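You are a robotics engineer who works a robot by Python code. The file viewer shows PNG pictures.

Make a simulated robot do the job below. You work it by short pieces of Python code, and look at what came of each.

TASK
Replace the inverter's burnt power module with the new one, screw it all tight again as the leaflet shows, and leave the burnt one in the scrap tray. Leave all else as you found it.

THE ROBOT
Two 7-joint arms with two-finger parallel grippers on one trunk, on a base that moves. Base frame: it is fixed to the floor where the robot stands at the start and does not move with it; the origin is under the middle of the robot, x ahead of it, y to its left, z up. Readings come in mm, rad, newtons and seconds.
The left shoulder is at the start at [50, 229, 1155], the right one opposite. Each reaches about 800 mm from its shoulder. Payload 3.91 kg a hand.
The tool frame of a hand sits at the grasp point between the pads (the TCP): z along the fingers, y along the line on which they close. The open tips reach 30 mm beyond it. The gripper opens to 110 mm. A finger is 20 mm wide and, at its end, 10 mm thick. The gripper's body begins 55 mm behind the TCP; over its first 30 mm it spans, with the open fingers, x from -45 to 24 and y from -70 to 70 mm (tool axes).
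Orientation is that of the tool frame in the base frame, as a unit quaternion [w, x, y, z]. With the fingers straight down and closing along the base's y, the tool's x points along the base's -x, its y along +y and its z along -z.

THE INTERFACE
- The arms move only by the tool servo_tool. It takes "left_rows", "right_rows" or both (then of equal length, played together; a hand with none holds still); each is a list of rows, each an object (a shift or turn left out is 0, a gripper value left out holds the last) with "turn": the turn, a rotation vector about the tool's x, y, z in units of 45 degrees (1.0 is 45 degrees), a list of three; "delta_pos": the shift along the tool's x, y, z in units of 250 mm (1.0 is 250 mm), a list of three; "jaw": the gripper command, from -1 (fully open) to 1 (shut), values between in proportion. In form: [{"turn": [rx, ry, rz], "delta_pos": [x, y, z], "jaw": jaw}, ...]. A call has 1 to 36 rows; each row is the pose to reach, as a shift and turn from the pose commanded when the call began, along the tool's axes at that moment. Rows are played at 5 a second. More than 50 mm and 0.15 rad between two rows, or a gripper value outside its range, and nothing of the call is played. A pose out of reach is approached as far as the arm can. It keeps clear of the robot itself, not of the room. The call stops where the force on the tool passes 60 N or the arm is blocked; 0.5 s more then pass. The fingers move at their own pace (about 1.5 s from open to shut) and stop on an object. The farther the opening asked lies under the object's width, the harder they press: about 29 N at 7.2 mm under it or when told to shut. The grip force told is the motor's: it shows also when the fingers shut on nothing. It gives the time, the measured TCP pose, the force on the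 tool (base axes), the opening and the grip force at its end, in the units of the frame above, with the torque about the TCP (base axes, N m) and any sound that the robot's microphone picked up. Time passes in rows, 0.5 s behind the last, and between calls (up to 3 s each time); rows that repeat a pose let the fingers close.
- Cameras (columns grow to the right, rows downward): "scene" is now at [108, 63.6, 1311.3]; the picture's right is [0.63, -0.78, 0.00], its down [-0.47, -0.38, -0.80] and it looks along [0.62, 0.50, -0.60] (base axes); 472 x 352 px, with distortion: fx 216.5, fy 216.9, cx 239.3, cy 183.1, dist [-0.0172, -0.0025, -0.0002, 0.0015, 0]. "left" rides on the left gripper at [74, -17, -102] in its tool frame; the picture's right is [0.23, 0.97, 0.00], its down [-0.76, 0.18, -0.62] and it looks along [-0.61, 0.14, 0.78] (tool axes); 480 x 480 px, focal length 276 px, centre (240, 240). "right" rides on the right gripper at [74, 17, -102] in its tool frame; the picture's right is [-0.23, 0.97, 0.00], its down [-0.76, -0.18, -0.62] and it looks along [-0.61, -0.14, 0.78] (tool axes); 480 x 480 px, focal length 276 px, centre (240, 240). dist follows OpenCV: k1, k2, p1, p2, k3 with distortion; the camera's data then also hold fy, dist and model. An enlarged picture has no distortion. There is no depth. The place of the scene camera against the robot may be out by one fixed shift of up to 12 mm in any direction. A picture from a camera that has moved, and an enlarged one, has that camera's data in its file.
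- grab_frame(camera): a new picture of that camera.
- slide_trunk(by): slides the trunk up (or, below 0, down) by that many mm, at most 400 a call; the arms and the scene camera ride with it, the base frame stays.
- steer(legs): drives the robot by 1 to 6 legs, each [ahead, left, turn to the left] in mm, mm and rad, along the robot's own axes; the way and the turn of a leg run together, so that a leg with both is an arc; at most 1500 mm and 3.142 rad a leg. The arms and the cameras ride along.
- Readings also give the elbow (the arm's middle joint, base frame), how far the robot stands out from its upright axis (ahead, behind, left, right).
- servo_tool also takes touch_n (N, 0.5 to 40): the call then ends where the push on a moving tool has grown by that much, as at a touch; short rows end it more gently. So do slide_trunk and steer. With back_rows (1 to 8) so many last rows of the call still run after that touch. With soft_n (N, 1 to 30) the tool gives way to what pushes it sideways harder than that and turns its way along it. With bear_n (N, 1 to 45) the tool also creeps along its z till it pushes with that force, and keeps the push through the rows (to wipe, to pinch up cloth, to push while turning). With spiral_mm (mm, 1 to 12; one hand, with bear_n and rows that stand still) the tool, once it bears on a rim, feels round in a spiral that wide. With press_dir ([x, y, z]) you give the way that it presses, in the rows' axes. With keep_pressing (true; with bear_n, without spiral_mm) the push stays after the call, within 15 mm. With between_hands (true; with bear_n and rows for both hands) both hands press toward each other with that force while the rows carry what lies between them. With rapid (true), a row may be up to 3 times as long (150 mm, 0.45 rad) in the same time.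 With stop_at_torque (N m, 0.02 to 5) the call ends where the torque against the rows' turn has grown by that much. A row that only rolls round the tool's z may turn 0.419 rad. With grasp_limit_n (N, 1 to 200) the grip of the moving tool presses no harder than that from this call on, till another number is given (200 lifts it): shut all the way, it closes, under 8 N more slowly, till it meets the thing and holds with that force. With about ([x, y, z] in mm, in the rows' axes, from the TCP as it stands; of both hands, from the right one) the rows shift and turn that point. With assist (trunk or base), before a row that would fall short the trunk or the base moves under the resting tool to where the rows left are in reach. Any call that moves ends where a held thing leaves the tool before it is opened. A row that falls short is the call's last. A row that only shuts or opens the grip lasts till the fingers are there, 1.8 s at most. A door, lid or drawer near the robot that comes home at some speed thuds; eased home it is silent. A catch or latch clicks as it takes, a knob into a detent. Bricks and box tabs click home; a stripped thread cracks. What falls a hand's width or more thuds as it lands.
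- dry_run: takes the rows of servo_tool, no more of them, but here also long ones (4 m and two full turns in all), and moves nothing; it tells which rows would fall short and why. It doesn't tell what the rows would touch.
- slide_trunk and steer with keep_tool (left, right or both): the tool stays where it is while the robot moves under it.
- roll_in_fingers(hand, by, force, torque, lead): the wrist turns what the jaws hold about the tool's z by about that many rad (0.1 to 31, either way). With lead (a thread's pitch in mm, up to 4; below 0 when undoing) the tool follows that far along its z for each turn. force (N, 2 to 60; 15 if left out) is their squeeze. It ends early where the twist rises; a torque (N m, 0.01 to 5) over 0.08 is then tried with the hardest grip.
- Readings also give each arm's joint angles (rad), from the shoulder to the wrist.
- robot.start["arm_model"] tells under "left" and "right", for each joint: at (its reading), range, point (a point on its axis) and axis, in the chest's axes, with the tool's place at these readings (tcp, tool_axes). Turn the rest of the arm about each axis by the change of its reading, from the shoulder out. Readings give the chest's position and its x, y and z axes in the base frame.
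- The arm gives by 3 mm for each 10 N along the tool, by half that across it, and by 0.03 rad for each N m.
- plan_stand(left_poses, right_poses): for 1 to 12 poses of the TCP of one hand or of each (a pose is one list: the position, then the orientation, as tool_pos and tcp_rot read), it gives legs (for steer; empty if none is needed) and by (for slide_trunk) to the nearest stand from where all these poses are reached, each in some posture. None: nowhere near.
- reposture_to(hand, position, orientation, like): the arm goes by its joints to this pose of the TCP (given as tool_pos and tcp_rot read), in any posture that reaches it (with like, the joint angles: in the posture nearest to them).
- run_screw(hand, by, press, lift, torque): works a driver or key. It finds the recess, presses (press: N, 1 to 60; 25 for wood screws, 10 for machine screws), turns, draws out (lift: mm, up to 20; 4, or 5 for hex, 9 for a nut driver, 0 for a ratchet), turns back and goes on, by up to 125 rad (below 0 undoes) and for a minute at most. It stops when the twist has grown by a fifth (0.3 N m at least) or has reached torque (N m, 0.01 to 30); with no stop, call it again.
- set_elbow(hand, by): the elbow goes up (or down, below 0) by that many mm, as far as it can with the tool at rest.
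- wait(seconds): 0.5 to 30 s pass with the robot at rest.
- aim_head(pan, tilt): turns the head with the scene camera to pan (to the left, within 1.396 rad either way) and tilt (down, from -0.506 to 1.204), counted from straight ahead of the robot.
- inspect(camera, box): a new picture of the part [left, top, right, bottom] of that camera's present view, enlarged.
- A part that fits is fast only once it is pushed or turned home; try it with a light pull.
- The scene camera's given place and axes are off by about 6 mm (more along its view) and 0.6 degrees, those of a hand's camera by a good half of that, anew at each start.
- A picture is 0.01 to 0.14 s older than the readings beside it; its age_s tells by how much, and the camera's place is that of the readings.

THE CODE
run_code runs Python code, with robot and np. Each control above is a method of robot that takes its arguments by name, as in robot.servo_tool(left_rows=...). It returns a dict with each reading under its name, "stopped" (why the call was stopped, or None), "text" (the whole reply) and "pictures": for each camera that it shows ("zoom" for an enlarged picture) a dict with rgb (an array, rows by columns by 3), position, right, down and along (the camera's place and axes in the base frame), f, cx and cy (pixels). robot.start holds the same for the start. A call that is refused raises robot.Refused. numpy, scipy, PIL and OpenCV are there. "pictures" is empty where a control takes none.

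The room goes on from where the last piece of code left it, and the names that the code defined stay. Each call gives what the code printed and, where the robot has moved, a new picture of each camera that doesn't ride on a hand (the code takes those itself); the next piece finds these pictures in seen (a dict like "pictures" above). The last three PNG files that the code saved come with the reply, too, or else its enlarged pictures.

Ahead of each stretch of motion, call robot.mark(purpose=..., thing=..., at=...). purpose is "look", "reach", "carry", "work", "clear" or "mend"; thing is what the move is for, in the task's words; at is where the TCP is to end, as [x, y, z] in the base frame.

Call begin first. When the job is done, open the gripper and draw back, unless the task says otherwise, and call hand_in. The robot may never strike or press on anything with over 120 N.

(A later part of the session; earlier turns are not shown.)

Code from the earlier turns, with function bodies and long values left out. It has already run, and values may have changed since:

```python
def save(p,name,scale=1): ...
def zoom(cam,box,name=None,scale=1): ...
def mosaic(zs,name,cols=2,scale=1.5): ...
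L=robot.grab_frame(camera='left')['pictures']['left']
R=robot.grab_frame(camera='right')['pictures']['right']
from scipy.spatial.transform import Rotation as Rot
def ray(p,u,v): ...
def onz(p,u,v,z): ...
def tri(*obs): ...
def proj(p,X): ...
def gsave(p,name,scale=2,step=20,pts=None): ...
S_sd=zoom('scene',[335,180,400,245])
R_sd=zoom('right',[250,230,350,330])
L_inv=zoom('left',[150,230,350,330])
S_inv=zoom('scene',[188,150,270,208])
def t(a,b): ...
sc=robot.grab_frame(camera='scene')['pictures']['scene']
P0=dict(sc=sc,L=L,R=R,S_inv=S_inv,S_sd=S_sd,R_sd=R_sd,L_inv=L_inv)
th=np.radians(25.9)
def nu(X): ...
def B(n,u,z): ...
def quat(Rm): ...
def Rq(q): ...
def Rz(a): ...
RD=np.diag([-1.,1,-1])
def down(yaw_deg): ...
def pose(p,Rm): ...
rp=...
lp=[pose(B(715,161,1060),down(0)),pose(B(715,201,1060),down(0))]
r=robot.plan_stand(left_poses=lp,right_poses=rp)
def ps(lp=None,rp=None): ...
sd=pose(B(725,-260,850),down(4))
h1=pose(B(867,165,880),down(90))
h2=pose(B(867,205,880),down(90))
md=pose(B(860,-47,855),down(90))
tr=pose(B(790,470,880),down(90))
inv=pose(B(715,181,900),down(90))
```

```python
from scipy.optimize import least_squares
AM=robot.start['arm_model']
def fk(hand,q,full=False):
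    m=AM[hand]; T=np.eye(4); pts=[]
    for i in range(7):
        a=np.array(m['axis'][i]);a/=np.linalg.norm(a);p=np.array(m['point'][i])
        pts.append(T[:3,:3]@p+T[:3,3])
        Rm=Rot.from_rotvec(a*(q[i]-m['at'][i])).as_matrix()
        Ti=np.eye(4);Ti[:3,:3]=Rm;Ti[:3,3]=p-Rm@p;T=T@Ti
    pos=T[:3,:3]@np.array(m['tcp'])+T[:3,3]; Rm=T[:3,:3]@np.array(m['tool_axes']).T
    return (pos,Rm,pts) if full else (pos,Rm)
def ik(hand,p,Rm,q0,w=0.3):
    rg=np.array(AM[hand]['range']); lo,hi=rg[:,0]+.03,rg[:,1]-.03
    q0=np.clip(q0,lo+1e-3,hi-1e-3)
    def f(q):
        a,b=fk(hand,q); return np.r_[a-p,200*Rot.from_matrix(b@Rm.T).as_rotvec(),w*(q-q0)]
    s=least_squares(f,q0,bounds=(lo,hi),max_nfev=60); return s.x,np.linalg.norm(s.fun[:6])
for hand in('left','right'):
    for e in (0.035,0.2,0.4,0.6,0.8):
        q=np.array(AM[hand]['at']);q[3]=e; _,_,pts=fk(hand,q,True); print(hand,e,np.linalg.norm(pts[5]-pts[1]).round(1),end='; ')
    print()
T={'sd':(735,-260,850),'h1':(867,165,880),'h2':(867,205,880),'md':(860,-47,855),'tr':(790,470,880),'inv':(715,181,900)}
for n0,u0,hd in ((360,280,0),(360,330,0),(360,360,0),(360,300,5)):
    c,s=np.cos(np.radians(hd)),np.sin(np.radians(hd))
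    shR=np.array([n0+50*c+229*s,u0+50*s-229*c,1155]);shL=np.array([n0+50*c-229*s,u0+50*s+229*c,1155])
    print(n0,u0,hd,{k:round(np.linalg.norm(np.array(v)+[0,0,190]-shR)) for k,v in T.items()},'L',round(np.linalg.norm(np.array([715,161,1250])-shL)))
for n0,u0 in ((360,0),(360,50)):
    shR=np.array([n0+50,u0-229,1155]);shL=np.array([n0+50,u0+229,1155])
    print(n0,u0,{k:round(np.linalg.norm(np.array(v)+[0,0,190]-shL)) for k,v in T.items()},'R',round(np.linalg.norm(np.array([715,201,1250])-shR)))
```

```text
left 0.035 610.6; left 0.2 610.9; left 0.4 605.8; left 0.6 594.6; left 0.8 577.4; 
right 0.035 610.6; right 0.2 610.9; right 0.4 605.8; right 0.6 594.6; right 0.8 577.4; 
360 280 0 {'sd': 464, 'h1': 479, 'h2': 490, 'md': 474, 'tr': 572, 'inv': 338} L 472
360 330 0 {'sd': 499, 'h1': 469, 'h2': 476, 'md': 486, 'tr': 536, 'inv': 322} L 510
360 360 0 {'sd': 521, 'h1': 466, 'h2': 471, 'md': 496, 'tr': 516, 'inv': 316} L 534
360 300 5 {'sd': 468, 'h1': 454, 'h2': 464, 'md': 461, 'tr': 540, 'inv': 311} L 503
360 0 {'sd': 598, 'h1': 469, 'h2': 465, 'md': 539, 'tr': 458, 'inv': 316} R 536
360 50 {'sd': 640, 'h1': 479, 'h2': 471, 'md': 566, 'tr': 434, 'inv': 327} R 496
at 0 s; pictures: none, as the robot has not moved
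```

```python
def show(r,keys=None):
    print(r['text'])
tgt=B(345,300,0); t=np.radians(25.0)
A=np.array([[np.sin(t),-(1-np.cos(t))],[1-np.cos(t),np.sin(t)]])/t
a,l=np.linalg.solve(A,tgt[:2]); print(a,l,t)
robot.mark(purpose='reach',thing='inverter (stand at the bench)',at=[float(x) for x in tgt+Rz(t)@np.array([415,33,1102])])
r=robot.steer(legs=[[float(a),float(l),float(t)]]); show(r)
robot.mark(purpose='look',thing='inverter',at=[float(x) for x in r['right_tool_pos']])
r=robot.aim_head(pan=-0.4,tilt=0.9); show(r); last=r
sc1=robot.grab_frame(camera='scene')['pictures']['scene']; save(sc1,'a.png',2.5)
L1=robot.grab_frame(camera='left')['pictures']['left']; save(L1,'b.png',2)
R1=robot.grab_frame(camera='right')['pictures']['right']; save(R1,'c.png',2)
```

```text
268.20585809680836 374.7515318765386 0.4363323129985824
time: 3.9
left_tool_pos: [323.8, 946.6, 1002.4]
left_tcp_rot: [0.0, -0.214, 0.977, -0.001]
left_wrist_force: [-0.6, 0.1, -0.7]
left_torque: [0.03, -0.04, -0.02]
left_grip_width: 109.8
left_grip_force: 0.0
left_joint angles: [0.03, 1.66, 0.042, 2.037, 1.682, -1.593, 0.468]
left_elbow: [20.1, 937.5, 1181.9]
right_tool_pos: [547.3, 624.4, 1104.0]
right_tcp_rot: [0.0, -0.215, 0.977, 0.0]
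right_wrist_force: [-0.2, -0.2, -0.4]
right_torque: [0.0, -0.02, 0.05]
right_grip_width: 110.0
right_grip_force: 0.1
right_joint angles: [1.749, 0.131, -1.346, 1.517, -1.403, 1.824, -1.714]
right_elbow: [612.0, 342.7, 1212.8]
trunk travel left (down, up): [-375.0, 128.0]
robot x, y, heading: [185.9, 419.7, 0.433]
stands out: [460.0, 295.0, 600.0, 310.0]
chest position: [185.0, 420.3, 1155.5]
chest axes: [[0.9084, 0.4181, 0.0001], [-0.4181, 0.9084, 0.0005], [0.0001, -0.0005, 1.0]]
head pan, tilt: [0.679, 0.646]
time: 5.6
left_tool_pos: [322.3, 947.7, 1003.0]
left_tcp_rot: [0.0, -0.214, 0.977, -0.001]
left_wrist_force: [0.5, 0.3, 0.5]
left_torque: [0.01, 0.02, -0.03]
left_grip_width: 109.8
left_grip_force: 0.1
left_joint angles: [0.03, 1.66, 0.042, 2.037, 1.682, -1.593, 0.468]
left_elbow: [20.1, 937.5, 1181.9]
right_tool_pos: [548.0, 625.4, 1102.2]
right_tcp_rot: [0.0, -0.215, 0.977, 0.0]
right_wrist_force: [0.1, -0.9, 0.4]
right_torque: [0.03, 0.0, -0.01]
right_grip_width: 110.0
right_grip_force: 0.1
right_joint angles: [1.749, 0.133, -1.346, 1.517, -1.403, 1.824, -1.714]
right_elbow: [607.9, 341.6, 1213.4]
trunk travel left (down, up): [-375.0, 128.0]
robot x, y, heading: [185.9, 420.0, 0.433]
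stands out: [460.0, 295.0, 600.0, 310.0]
chest position: [185.1, 421.1, 1154.7]
chest axes: [[0.9084, 0.4182, 0.0], [-0.4182, 0.9084, 0.0], [0.0, 0.0, 1.0]]
head pan, tilt: [-0.398, 0.899]
at 6 s; pictures: scene, a.png, b.png, c.png
```

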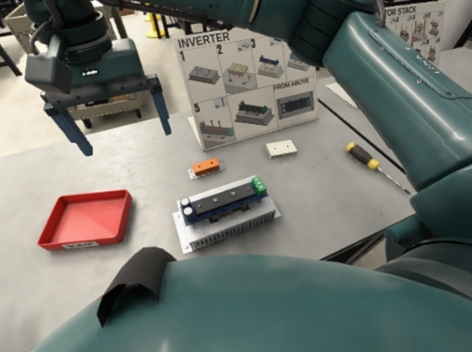

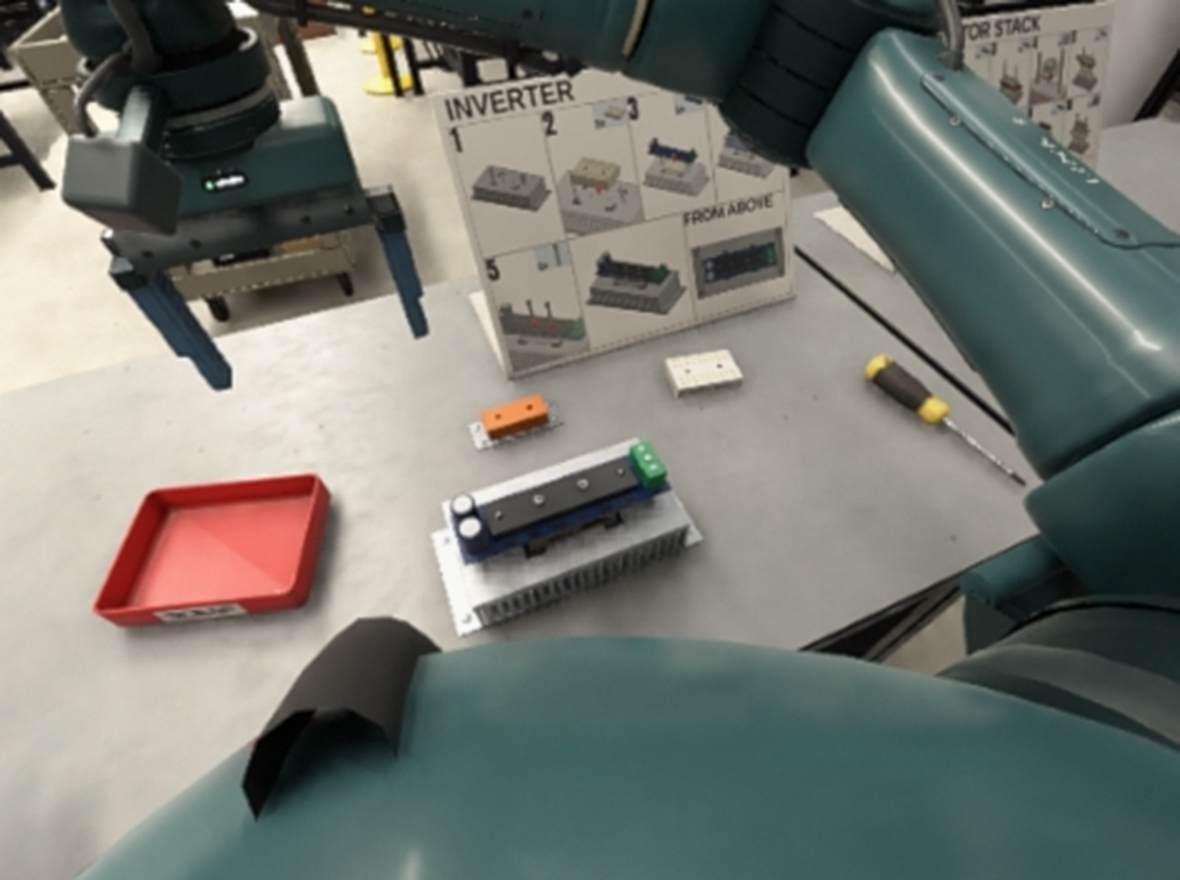

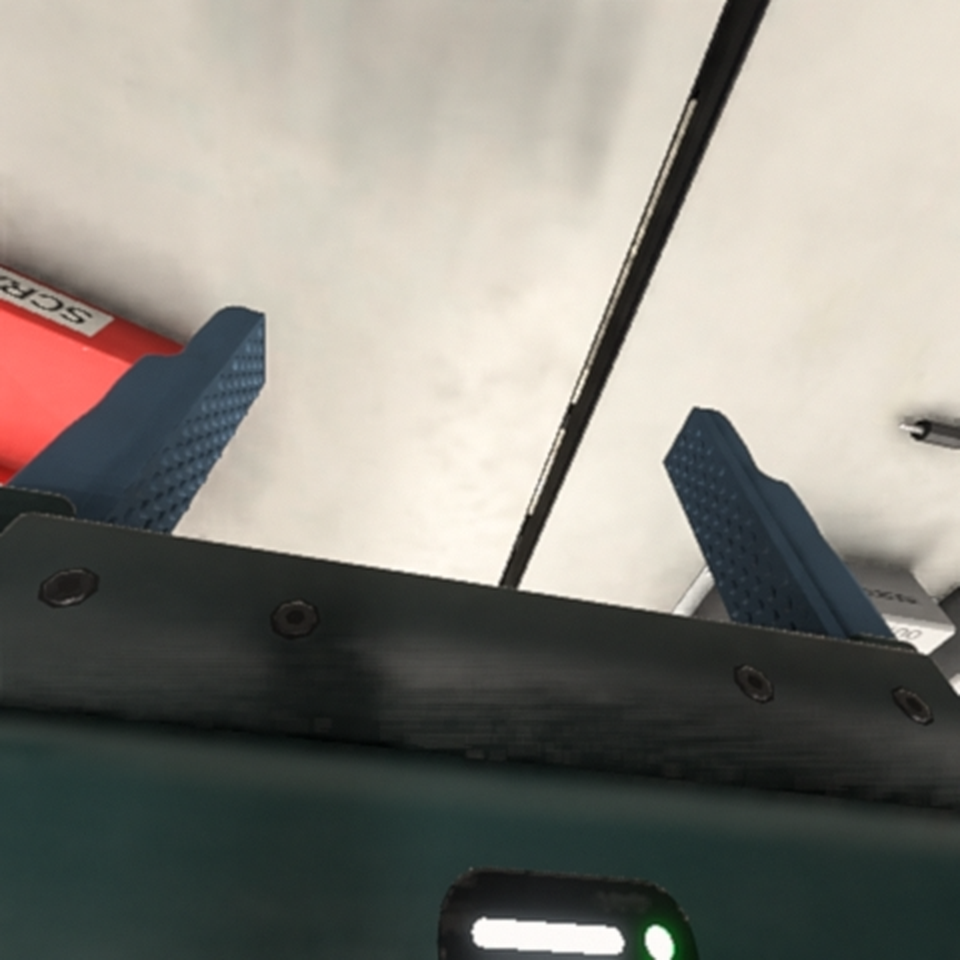

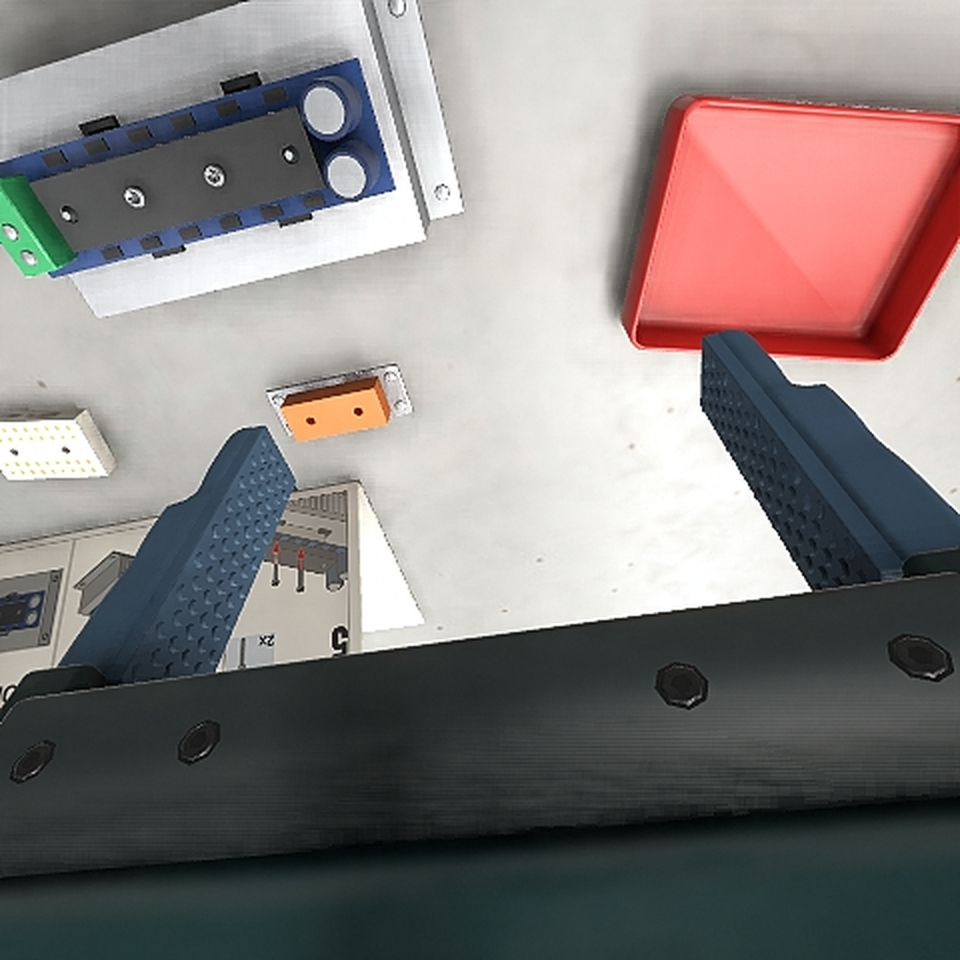

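```python
P1=dict(sc=sc1,L=L1,R=R1)
P1['S_invL']=zoom('scene',[168,185,246,243]); P1['S_invR']=zoom('scene',[210,168,288,226])
P1['R_inv']=zoom('right',[0,0,240,200])
gsave(P1['S_invL'],'a.png',3);gsave(P1['S_invR'],'b.png',3);gsave(P1['R_inv'],'c.png',3)
```

```text
at 6 s; pictures: a.png, b.png, c.png
```

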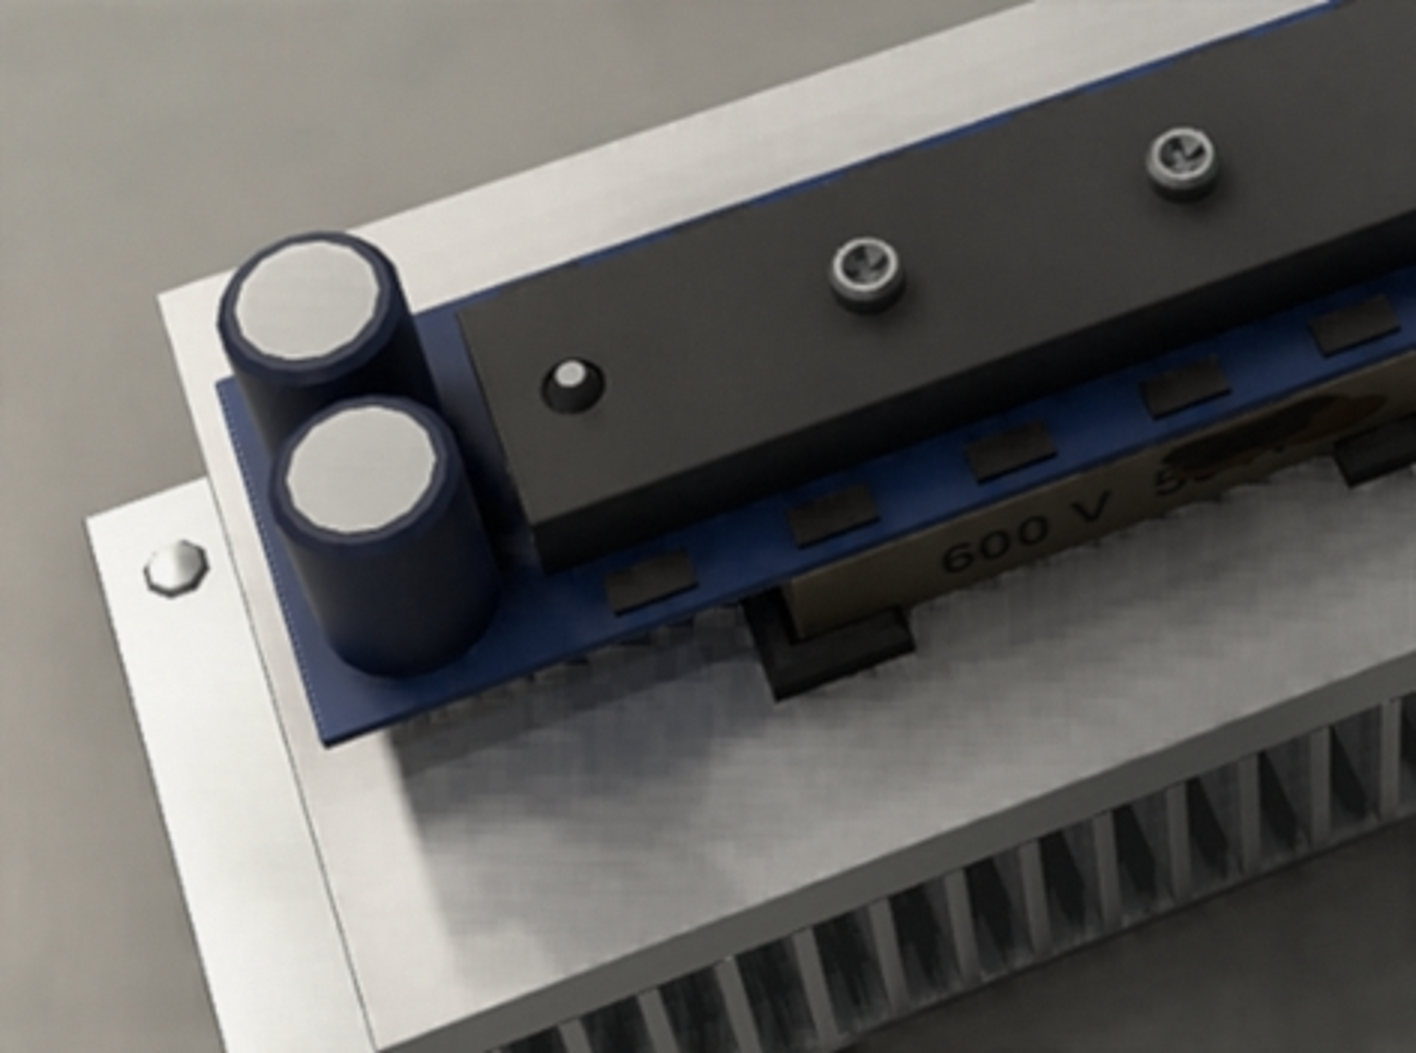

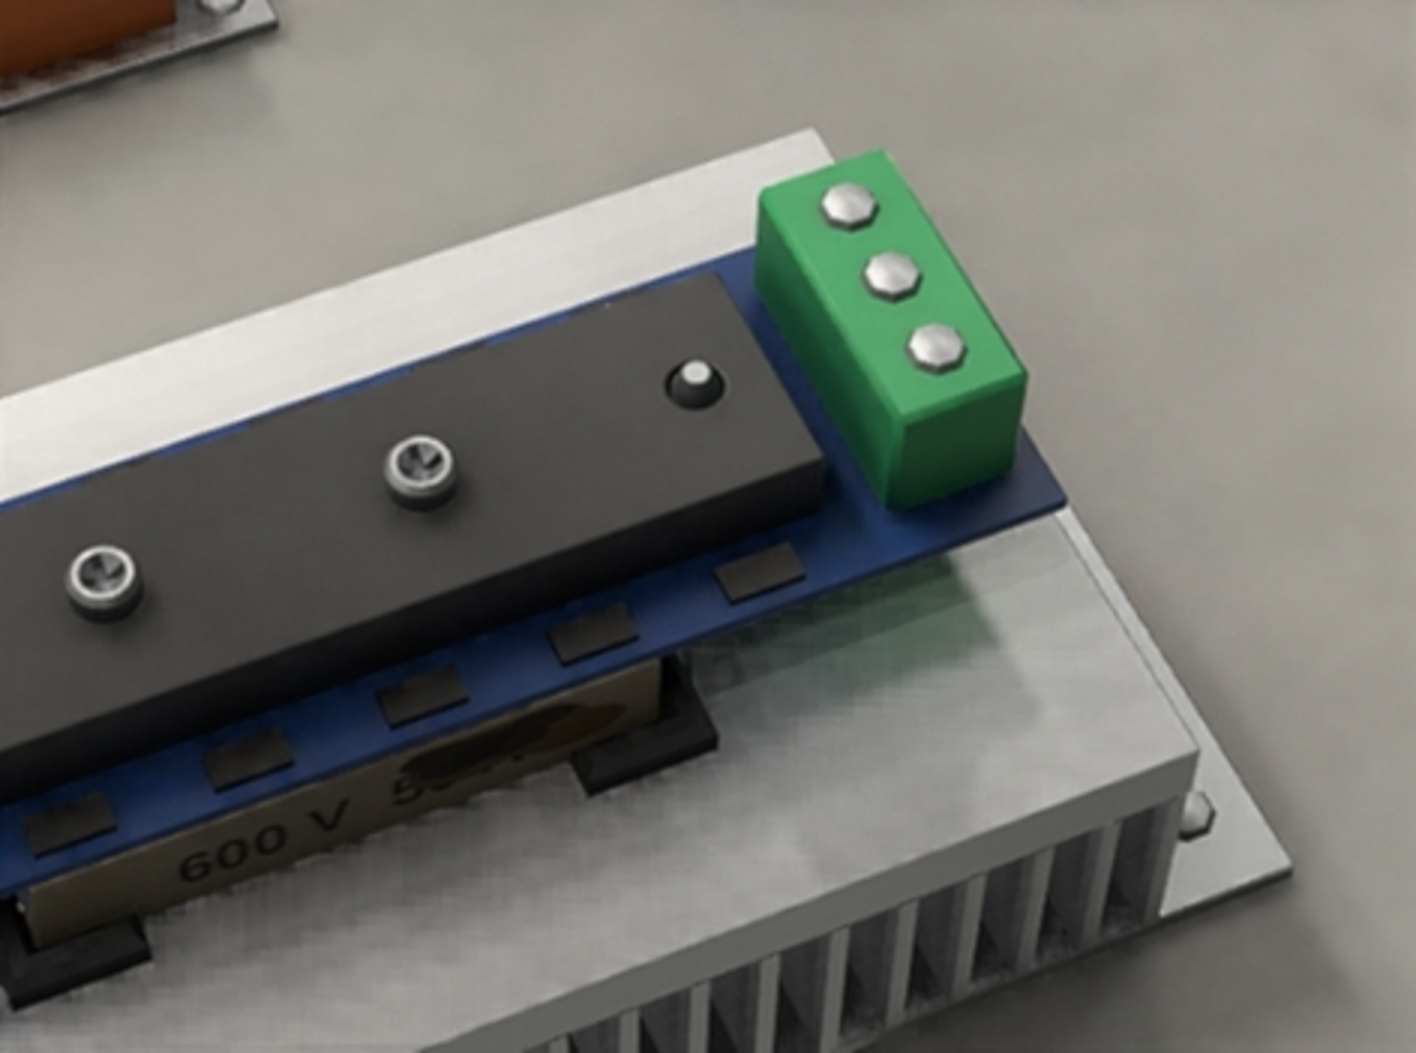

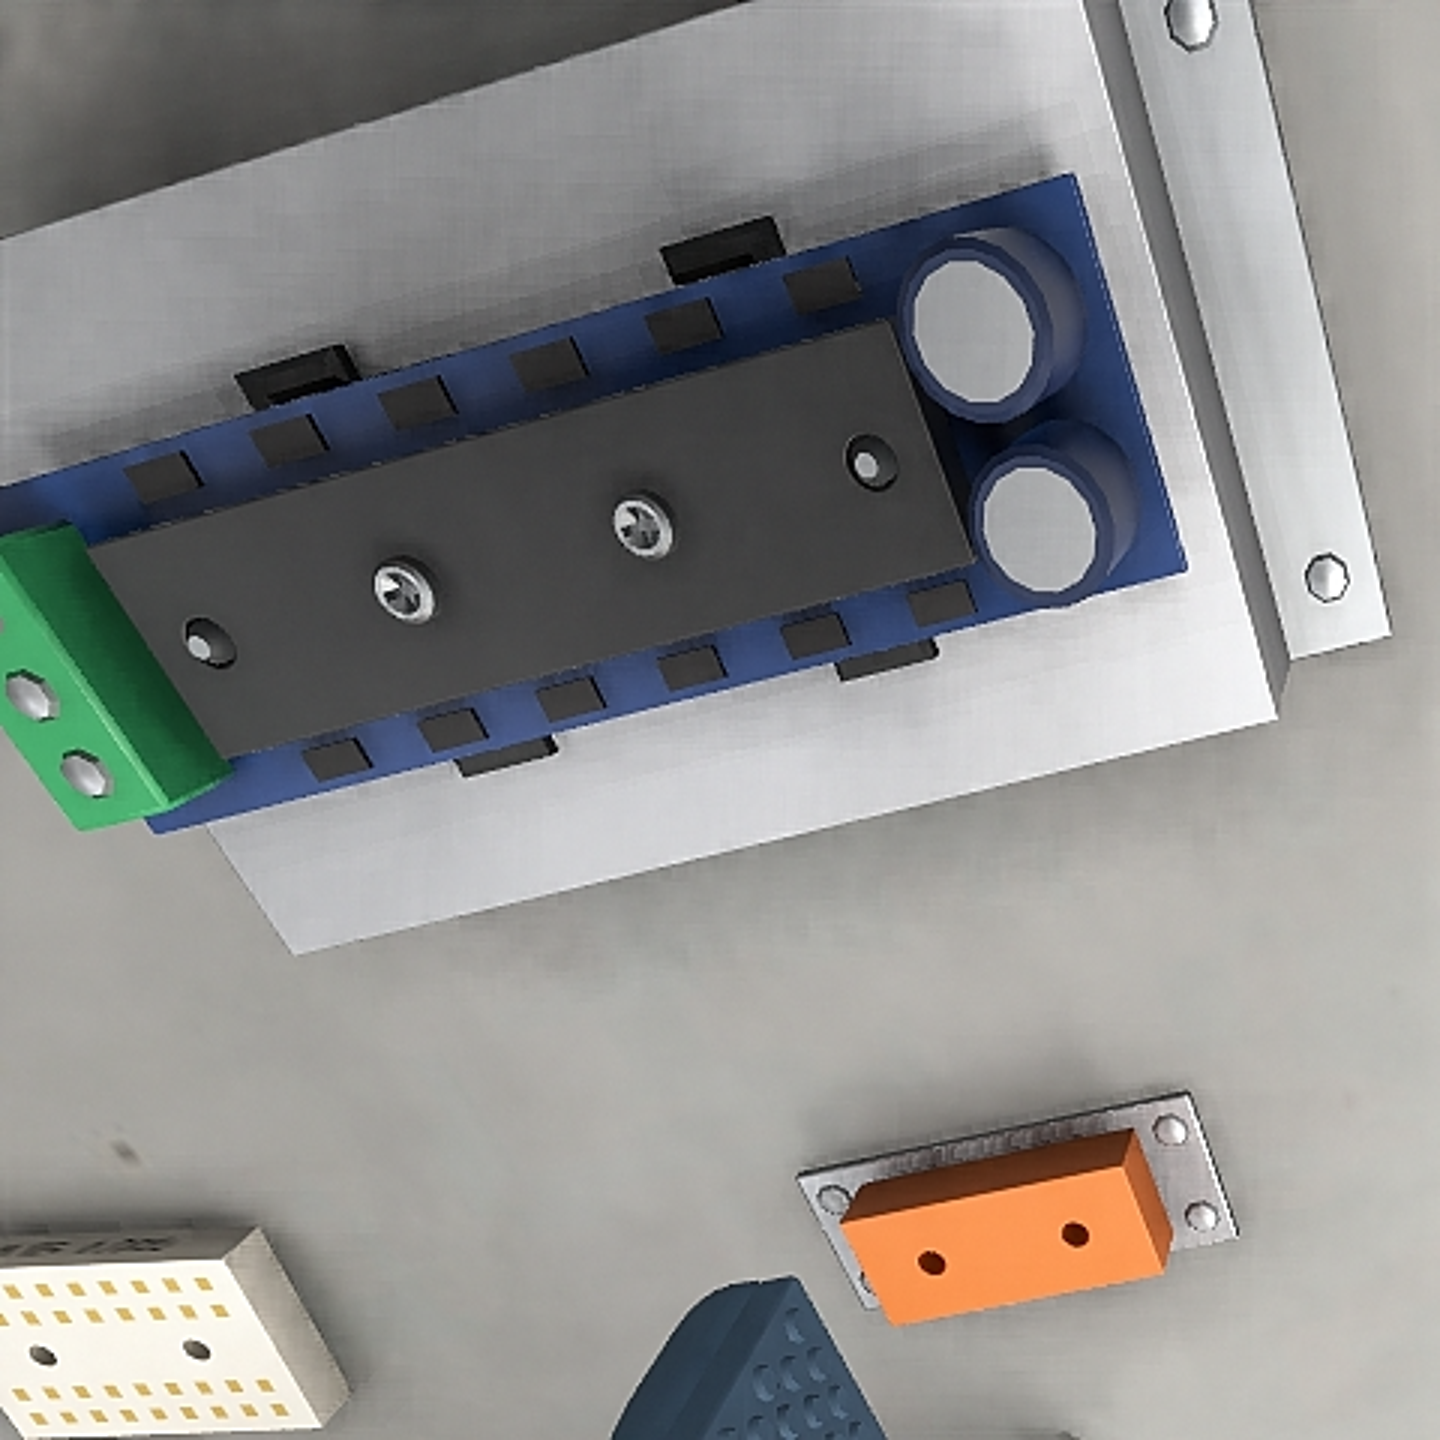

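```python
P1['S_h']=zoom('scene',[180,125,305,190]); P1['S_sd']=zoom('scene',[335,135,417,200])
P1['R_h']=zoom('right',[0,130,220,280])
gsave(P1['S_h'],'a.png',3);gsave(P1['S_sd'],'b.png',3);gsave(P1['R_h'],'c.png',3)
```

```text
at 6 s; pictures: a.png, b.png, c.png
```

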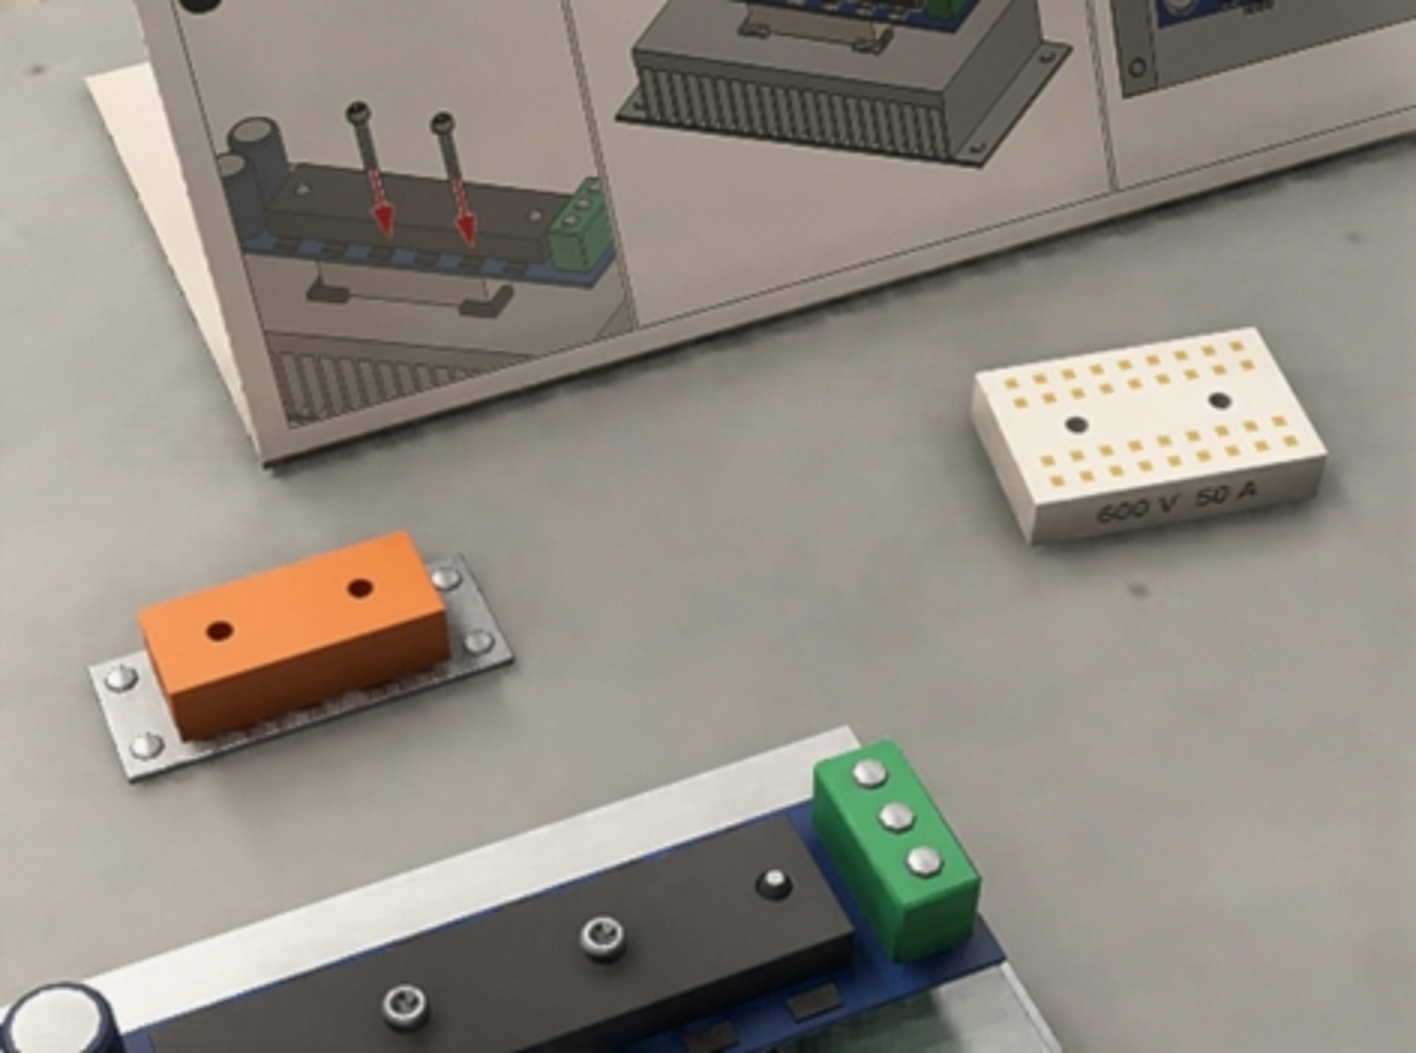

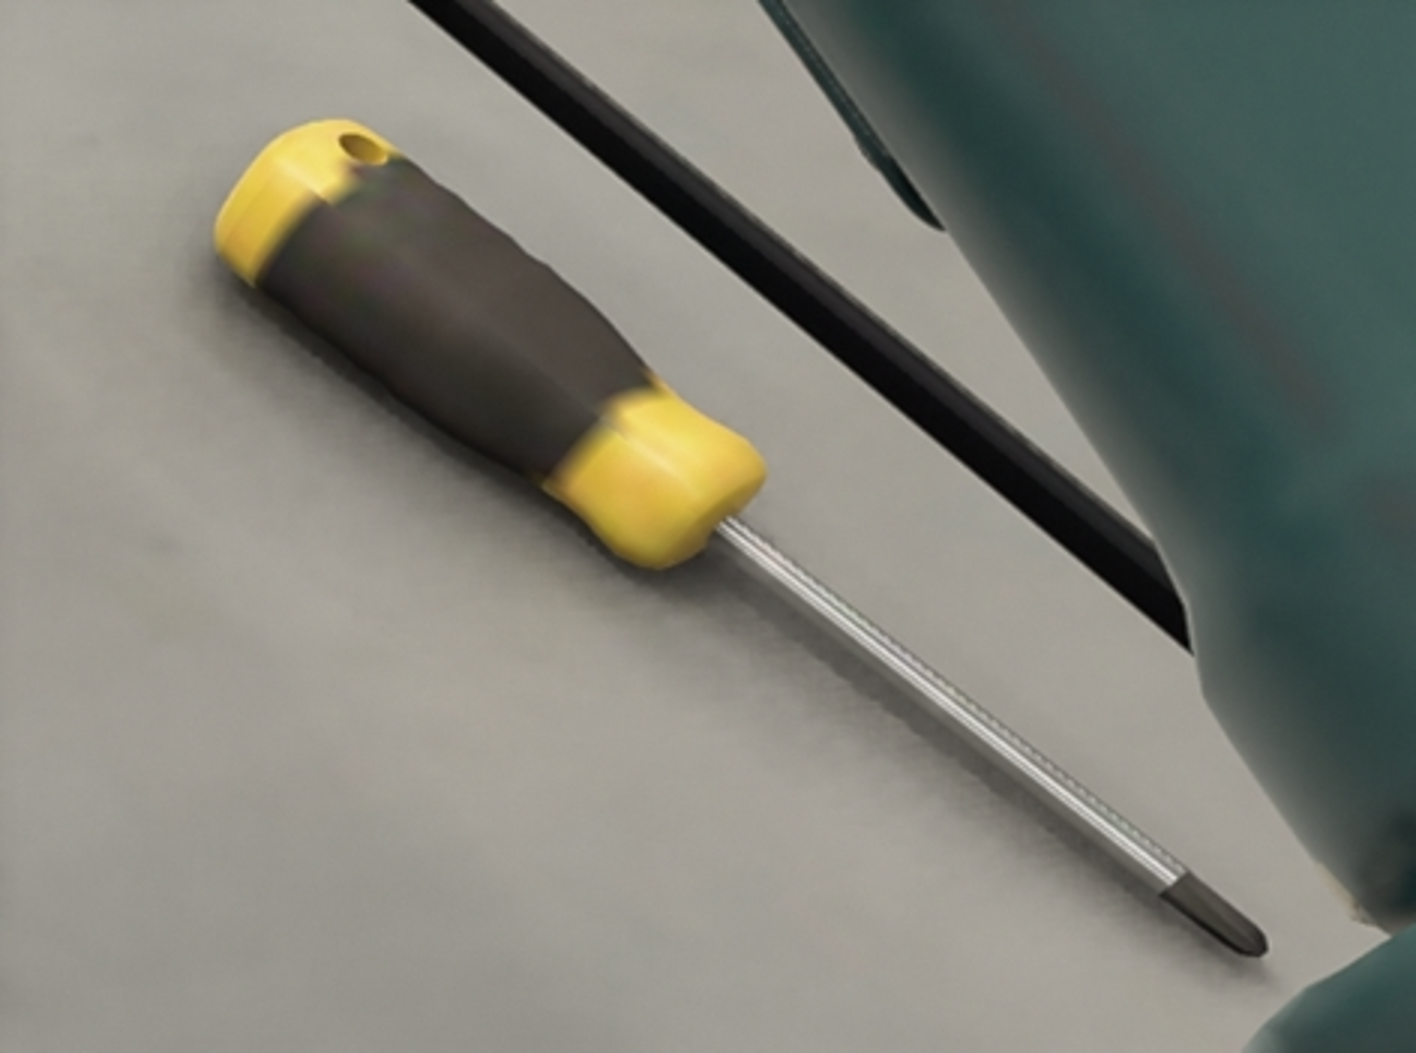

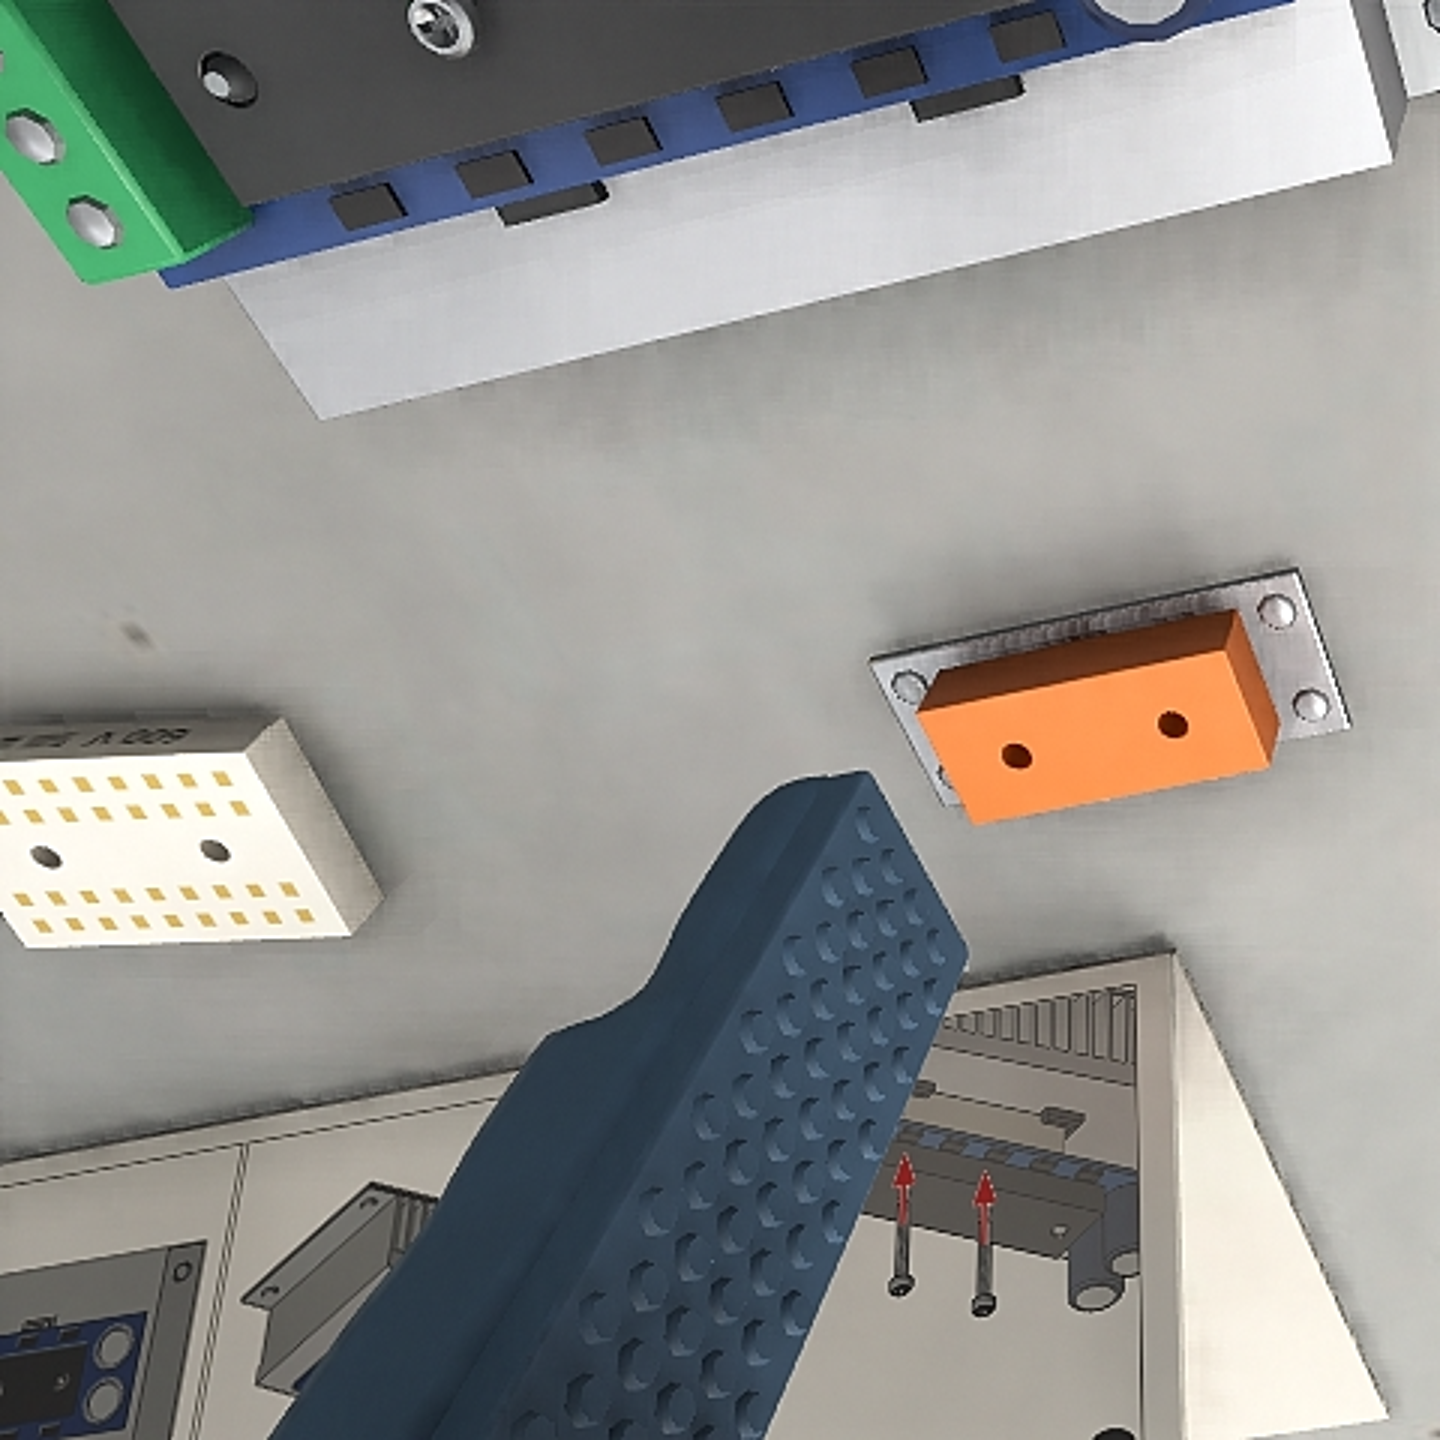

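```python
OBS=[] # (cam, shot, pic, name, u, v, sigma_px)
def add(cam,shot,p,s,d,sig=0.7):
    for k,(u,v) in d.items(): OBS.append((cam,shot,p,k,u/s,v/s,sig))
add('scene','s0',S_inv,3,dict(scL=(600,335),scR=(795,360),pinL=(428,317),pinR=(973,387),hL=(824,180),hR=(970,197),hsFR=(1137,724),hsBR=(1238,402),hsFL=(140,576),baFR=(1232,911),baFL=(77,731),pcbFR=(1143,553),pcbBR=(1193,404),barFR=(1006,450),barBR=(1040,363),barBL=(409,282),gB=(1118,343),gM=(1105,376),gF=(1092,410),plFL=(680,278),plFR=(1085,324),boltFR=(1192,857),boltFL=(141,693),sp1=(190,878)))
add('left','l0',L_inv,2,dict(baFR=(20,433),boltFR=(67,464),boltFL=(875,346),hsFL=(874,432),sp1=(747,210)))
add('scene','s1',P1['S_invL'],3,dict(scL=(866,265),scR=(1182,153),pinL=(571,374),barBL=(458,315),barFL=(534,526),pcbFL=(326,742),pcbBL=(217,383),hsBL=(159,296),baBL=(85,518),capF=(361,469),capB=(309,300),hsFL=(376,1048)))
add('scene','s1',P1['S_invR'],3,dict(scL=(103,573),scR=(420,462),pinR=(697,373),barFR=(823,456),barBR=(716,272),pcbFR=(1067,499),hsBR=(812,128),hsFR=(1197,750),baFR=(1292,868),gB=(849,204),gM=(891,274),gF=(936,346)))
add('right','r1',P1['R_inv'],3,dict(scL=(641,527),scR=(402,594),pinL=(865,466),pinR=(199,647),barFL=(891,320),barBL=(974,560),pcbFL=(1073,174),pcbBL=(1187,570),pcbBR=(156,833),hsBL=(1277,718),hsBR=(296,954),baBL=(1390,634),capF=(973,331),capB=(1039,529),gM=(29,696),gB=(84,774),hL=(1075,1234),hR=(931,1262),mL=(197,1350),mR=(43,1355),plFL=(1188,1093),plFR=(797,1175),plBL=(1239,1236),boltFL=(1192,20)))
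add('scene','s1',P1['S_h'],3,dict(hL=(219,630),hR=(359,587),mL=(1077,424),mR=(1219,400),mFL=(1036,505),mFR=(1327,452),mBR=(1254,327),mBL=(976,375),mFLb=(1030,543),plFL=(130,778),plFR=(514,657),plBL=(89,667),sp2=(1138,590),leafL=(265,465)))
add('right','r1',P1['R_h'],3,dict(mFL=(247,750),mBL=(349,936),mBR=(25,947),mFLb=(284,719),sp2=(135,633),leafL=(1174,953),hL=(1172,724),hR=(1016,755)))
add('scene','s0',P0['S_mod'],1,dict(mL=(186,147),mR=(250,160),sp2=(168,208),mFR=(276,190),mBR=(289,146),mFL=(145,161),mBL=(165,121)),1.0)
add('scene','s1',P1['S_sd'],3,dict(tip=(1264,950),neck=(1173,885)),1.5)
add('scene','s0',S_sd,2,dict(tip=(562,623),neck=(538,570)),1.5)
add('right','r0',R_sd,2,dict(tip=(78,113),neck=(146,168)),1.5)
CAL={c:np.zeros(6) for c in('scene','left','right')}; SHOT={}; LM={}
def cor(p,cam,shot=None,e=None,s=None):
    e=CAL[cam] if e is None else e
    if s is None: s=SHOT.get(shot,np.zeros(6))
    C=np.array([p['right'],p['down'],p['along']],float).T
    C2=Rot.from_rotvec(s[3:]).as_matrix()@C@Rot.from_rotvec(e[3:]).as_matrix()
    q=dict(p); q['position']=np.array(p['position'])+C@e[:3]+s[:3]; q['right'],q['down'],q['along']=C2.T
    return q
# why not all landmarks: boltFL in r1 is uncertain, check residuals
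def BA(verbose=True,extra=None):
    names=sorted({o[3] for o in OBS}); shots=sorted({o[1] for o in OBS}); cams=['scene','left','right']
    names=[n for n in names if len({o[1] for o in OBS if o[3]==n})>1]
    ob=[o for o in OBS if o[3] in names]
    X0=[LM[n] if n in LM else tri(*[(o[2],o[4],o[5]) for o in ob if o[3]==n])[0] for n in names]
    x0=np.r_[np.concatenate([CAL[c] for c in cams]),np.concatenate([SHOT.get(s,np.zeros(6)) for s in shots]),np.ravel(X0)]
    ci=np.array([cams.index(o[0]) for o in ob]); si=np.array([shots.index(o[1]) for o in ob]); ni=np.array([names.index(o[3]) for o in ob])
    C=np.array([np.array([o[2]['right'],o[2]['down'],o[2]['along']]).T for o in ob]); Pp=np.array([o[2]['position'] for o in ob])
    F=np.array([o[2]['f'] for o in ob]); UV=np.array([[o[4]-o[2]['cx'],o[5]-o[2]['cy']] for o in ob]); SG=np.array([o[6] for o in ob])
    pc=np.array([[6,6,8,.008,.008,.008],[2.5,2.5,3,.005,.005,.005],[2.5,2.5,3,.005,.005,.005]])
    psd=np.array([[.9,.9,.9,.0015,.0015,.0015] if s not in SHOTSIG else SHOTSIG[s] for s in shots])
    def f(x):
        e=x[:18].reshape(3,6); s=x[18:18+6*len(shots)].reshape(-1,6); X=x[18+6*len(shots):].reshape(-1,3)
        C2=Rot.from_rotvec(s[:,3:]).as_matrix()[si]@C@Rot.from_rotvec(e[:,3:]).as_matrix()[ci]
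        P=Pp+np.einsum('nij,nj->ni',C,e[ci,:3])+s[si,:3]
        d=np.einsum('nji,nj->ni',C2,X[ni]-P)
        res=(F[:,None]*d[:,:2]/d[:,2:]-UV)/SG[:,None]
        ex=extra(dict(zip(names,X)),e) if extra else []
        return np.r_[res.ravel(),(e/pc).ravel(),(s/psd).ravel(),ex]
    so=least_squares(f,x0,x_scale='jac',loss='soft_l1',f_scale=2.0); x=so.x
    for i,c in enumerate(cams): CAL[c]=x[6*i:6*i+6]
    for i,s in enumerate(shots): SHOT[s]=x[18+6*i:24+6*i]
    X=x[18+6*len(shots):].reshape(-1,3); cov=np.linalg.inv(so.jac.T@so.jac); sd_=np.sqrt(np.diag(cov))
    for n,v in zip(names,X): LM[n]=v
    res=so.fun[:2*len(ob)].reshape(-1,2)
    if verbose:
        print('rms',np.sqrt((res**2).mean()),'outliers',[(o[1],o[3],r.round(1)) for o,r in zip(ob,res) if np.abs(r).max()>2.5])
        for i,c in enumerate(cams): print(c,CAL[c][:3],np.degrees(CAL[c][3:]),'sd',sd_[6*i:6*i+3])
    return names,sd_[18+6*len(shots):].reshape(-1,3)
SHOTSIG={}
def level(X,e):
    out=[]
    for g in (('hsFR','hsBR','hsFL','hsBL'),('baFR','baBL','plFL','plFR'),('sp1','sp2')):
        z=np.array([X[k][2] for k in g]); out+=list((z-z.mean())/(0.5))
    return out
names,sds=BA(extra=level)
for n,s in zip(names,sds): print(n,nu(LM[n]),s)
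```

```text
rms 0.3197490208795555 outliers []
scene [ -1.65  -3.39 -16.61] [ 0.14 -0.32  0.57] sd [2.12 2.15 2.32]
left [-2.6   1.64  2.16] [-0.21 -0.15 -0.03] sd [2.07 2.01 2.22]
right [-3.31 -1.32  3.45] [ 0.12  0.05 -0.3 ] sd [1.9  1.91 2.27]
baBL [767.66 309.14 844.6 ] [1.99 1.95 2.48]
baFR [652.29  71.17 844.43] [1.91 1.75 2.41]
barBL [726.79 255.92 917.17] [1.87 1.84 2.4 ]
barBR [723.92 123.63 917.31] [1.95 1.79 2.41]
barFL [695.77 256.42 916.35] [1.83 1.81 2.42]
barFR [693.01 124.24 917.12] [1.88 1.77 2.39]
boltFL [670.59 301.92 845.39] [1.87 1.87 2.44]
boltFR [663.94  80.75 846.92] [2.04 1.79 2.49]
capB [723.58 271.24 933.93] [1.86 1.84 2.43]
capF [699.35 271.93 934.19] [1.82 1.82 2.4 ]
gB [720.08 107.45 926.69] [1.89 1.78 2.34]
gF [695.79 108.13 926.87] [1.89 1.77 2.37]
gM [708.03 107.84 926.72] [1.87 1.77 2.33]
hL [871.2  204.87 864.55] [2.28 1.99 2.57]
hR [870.28 168.78 864.72] [2.28 1.97 2.54]
hsBL [767.31 289.1  886.53] [1.95 1.91 2.4 ]
hsBR [763.12  88.84 886.75] [2.02 1.82 2.38]
hsFL [657.6  291.54 886.75] [1.82 1.83 2.38]
hsFR [653.06  91.14 886.59] [1.85 1.75 2.36]
leafL [945.7  171.61 842.85] [3.11 2.12 3.21]
mBL [882.21 -12.02 857.9 ] [2.5  2.   2.57]
mBR [866.26 -89.92 858.76] [2.54 2.02 2.57]
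mFL [832.06  -1.88 856.94] [2.33 1.94 2.52]
mFLb [832.88  -2.56 841.86] [2.56 2.05 2.77]
mFR [817.31 -81.42 856.86] [2.62 1.97 2.67]
mL [853.32 -26.52 857.9 ] [2.43 1.97 2.55]
mR [845.43 -65.75 858.08] [2.46 1.98 2.55]
neck [ 582.89 -260.26  849.64] [2.45 1.94 2.65]
pcbBL [738.03 284.81 904.83] [1.91 1.87 2.49]
pcbBR [733.8   94.16 905.11] [1.94 1.81 2.37]
pcbFL [686.19 285.79 904.48] [1.83 1.83 2.43]
pcbFR [682.2   95.3  904.89] [1.88 1.76 2.38]
pinL [711.14 246.37 920.1 ] [1.85 1.82 2.38]
pinR [708.64 133.77 920.23] [1.86 1.77 2.34]
plBL [893.28 235.88 842.97] [2.73 2.09 3.17]
plFL [852.33 236.83 844.34] [2.21 2.01 2.49]
plFR [850.35 136.98 844.58] [2.26 1.95 2.48]
scL [710.44 210.2  921.13] [1.84 1.79 2.36]
scR [709.74 169.98 921.2 ] [1.85 1.78 2.35]
sp1 [621.93 273.04 841.96] [1.89 1.9  2.53]
sp2 [805.61 -19.3  842.32] [2.31 1.92 2.49]
tip [ 567.24 -262.93  848.22] [2.43 1.93 2.66]
at 6 s; pictures: none, as the robot has not moved
```

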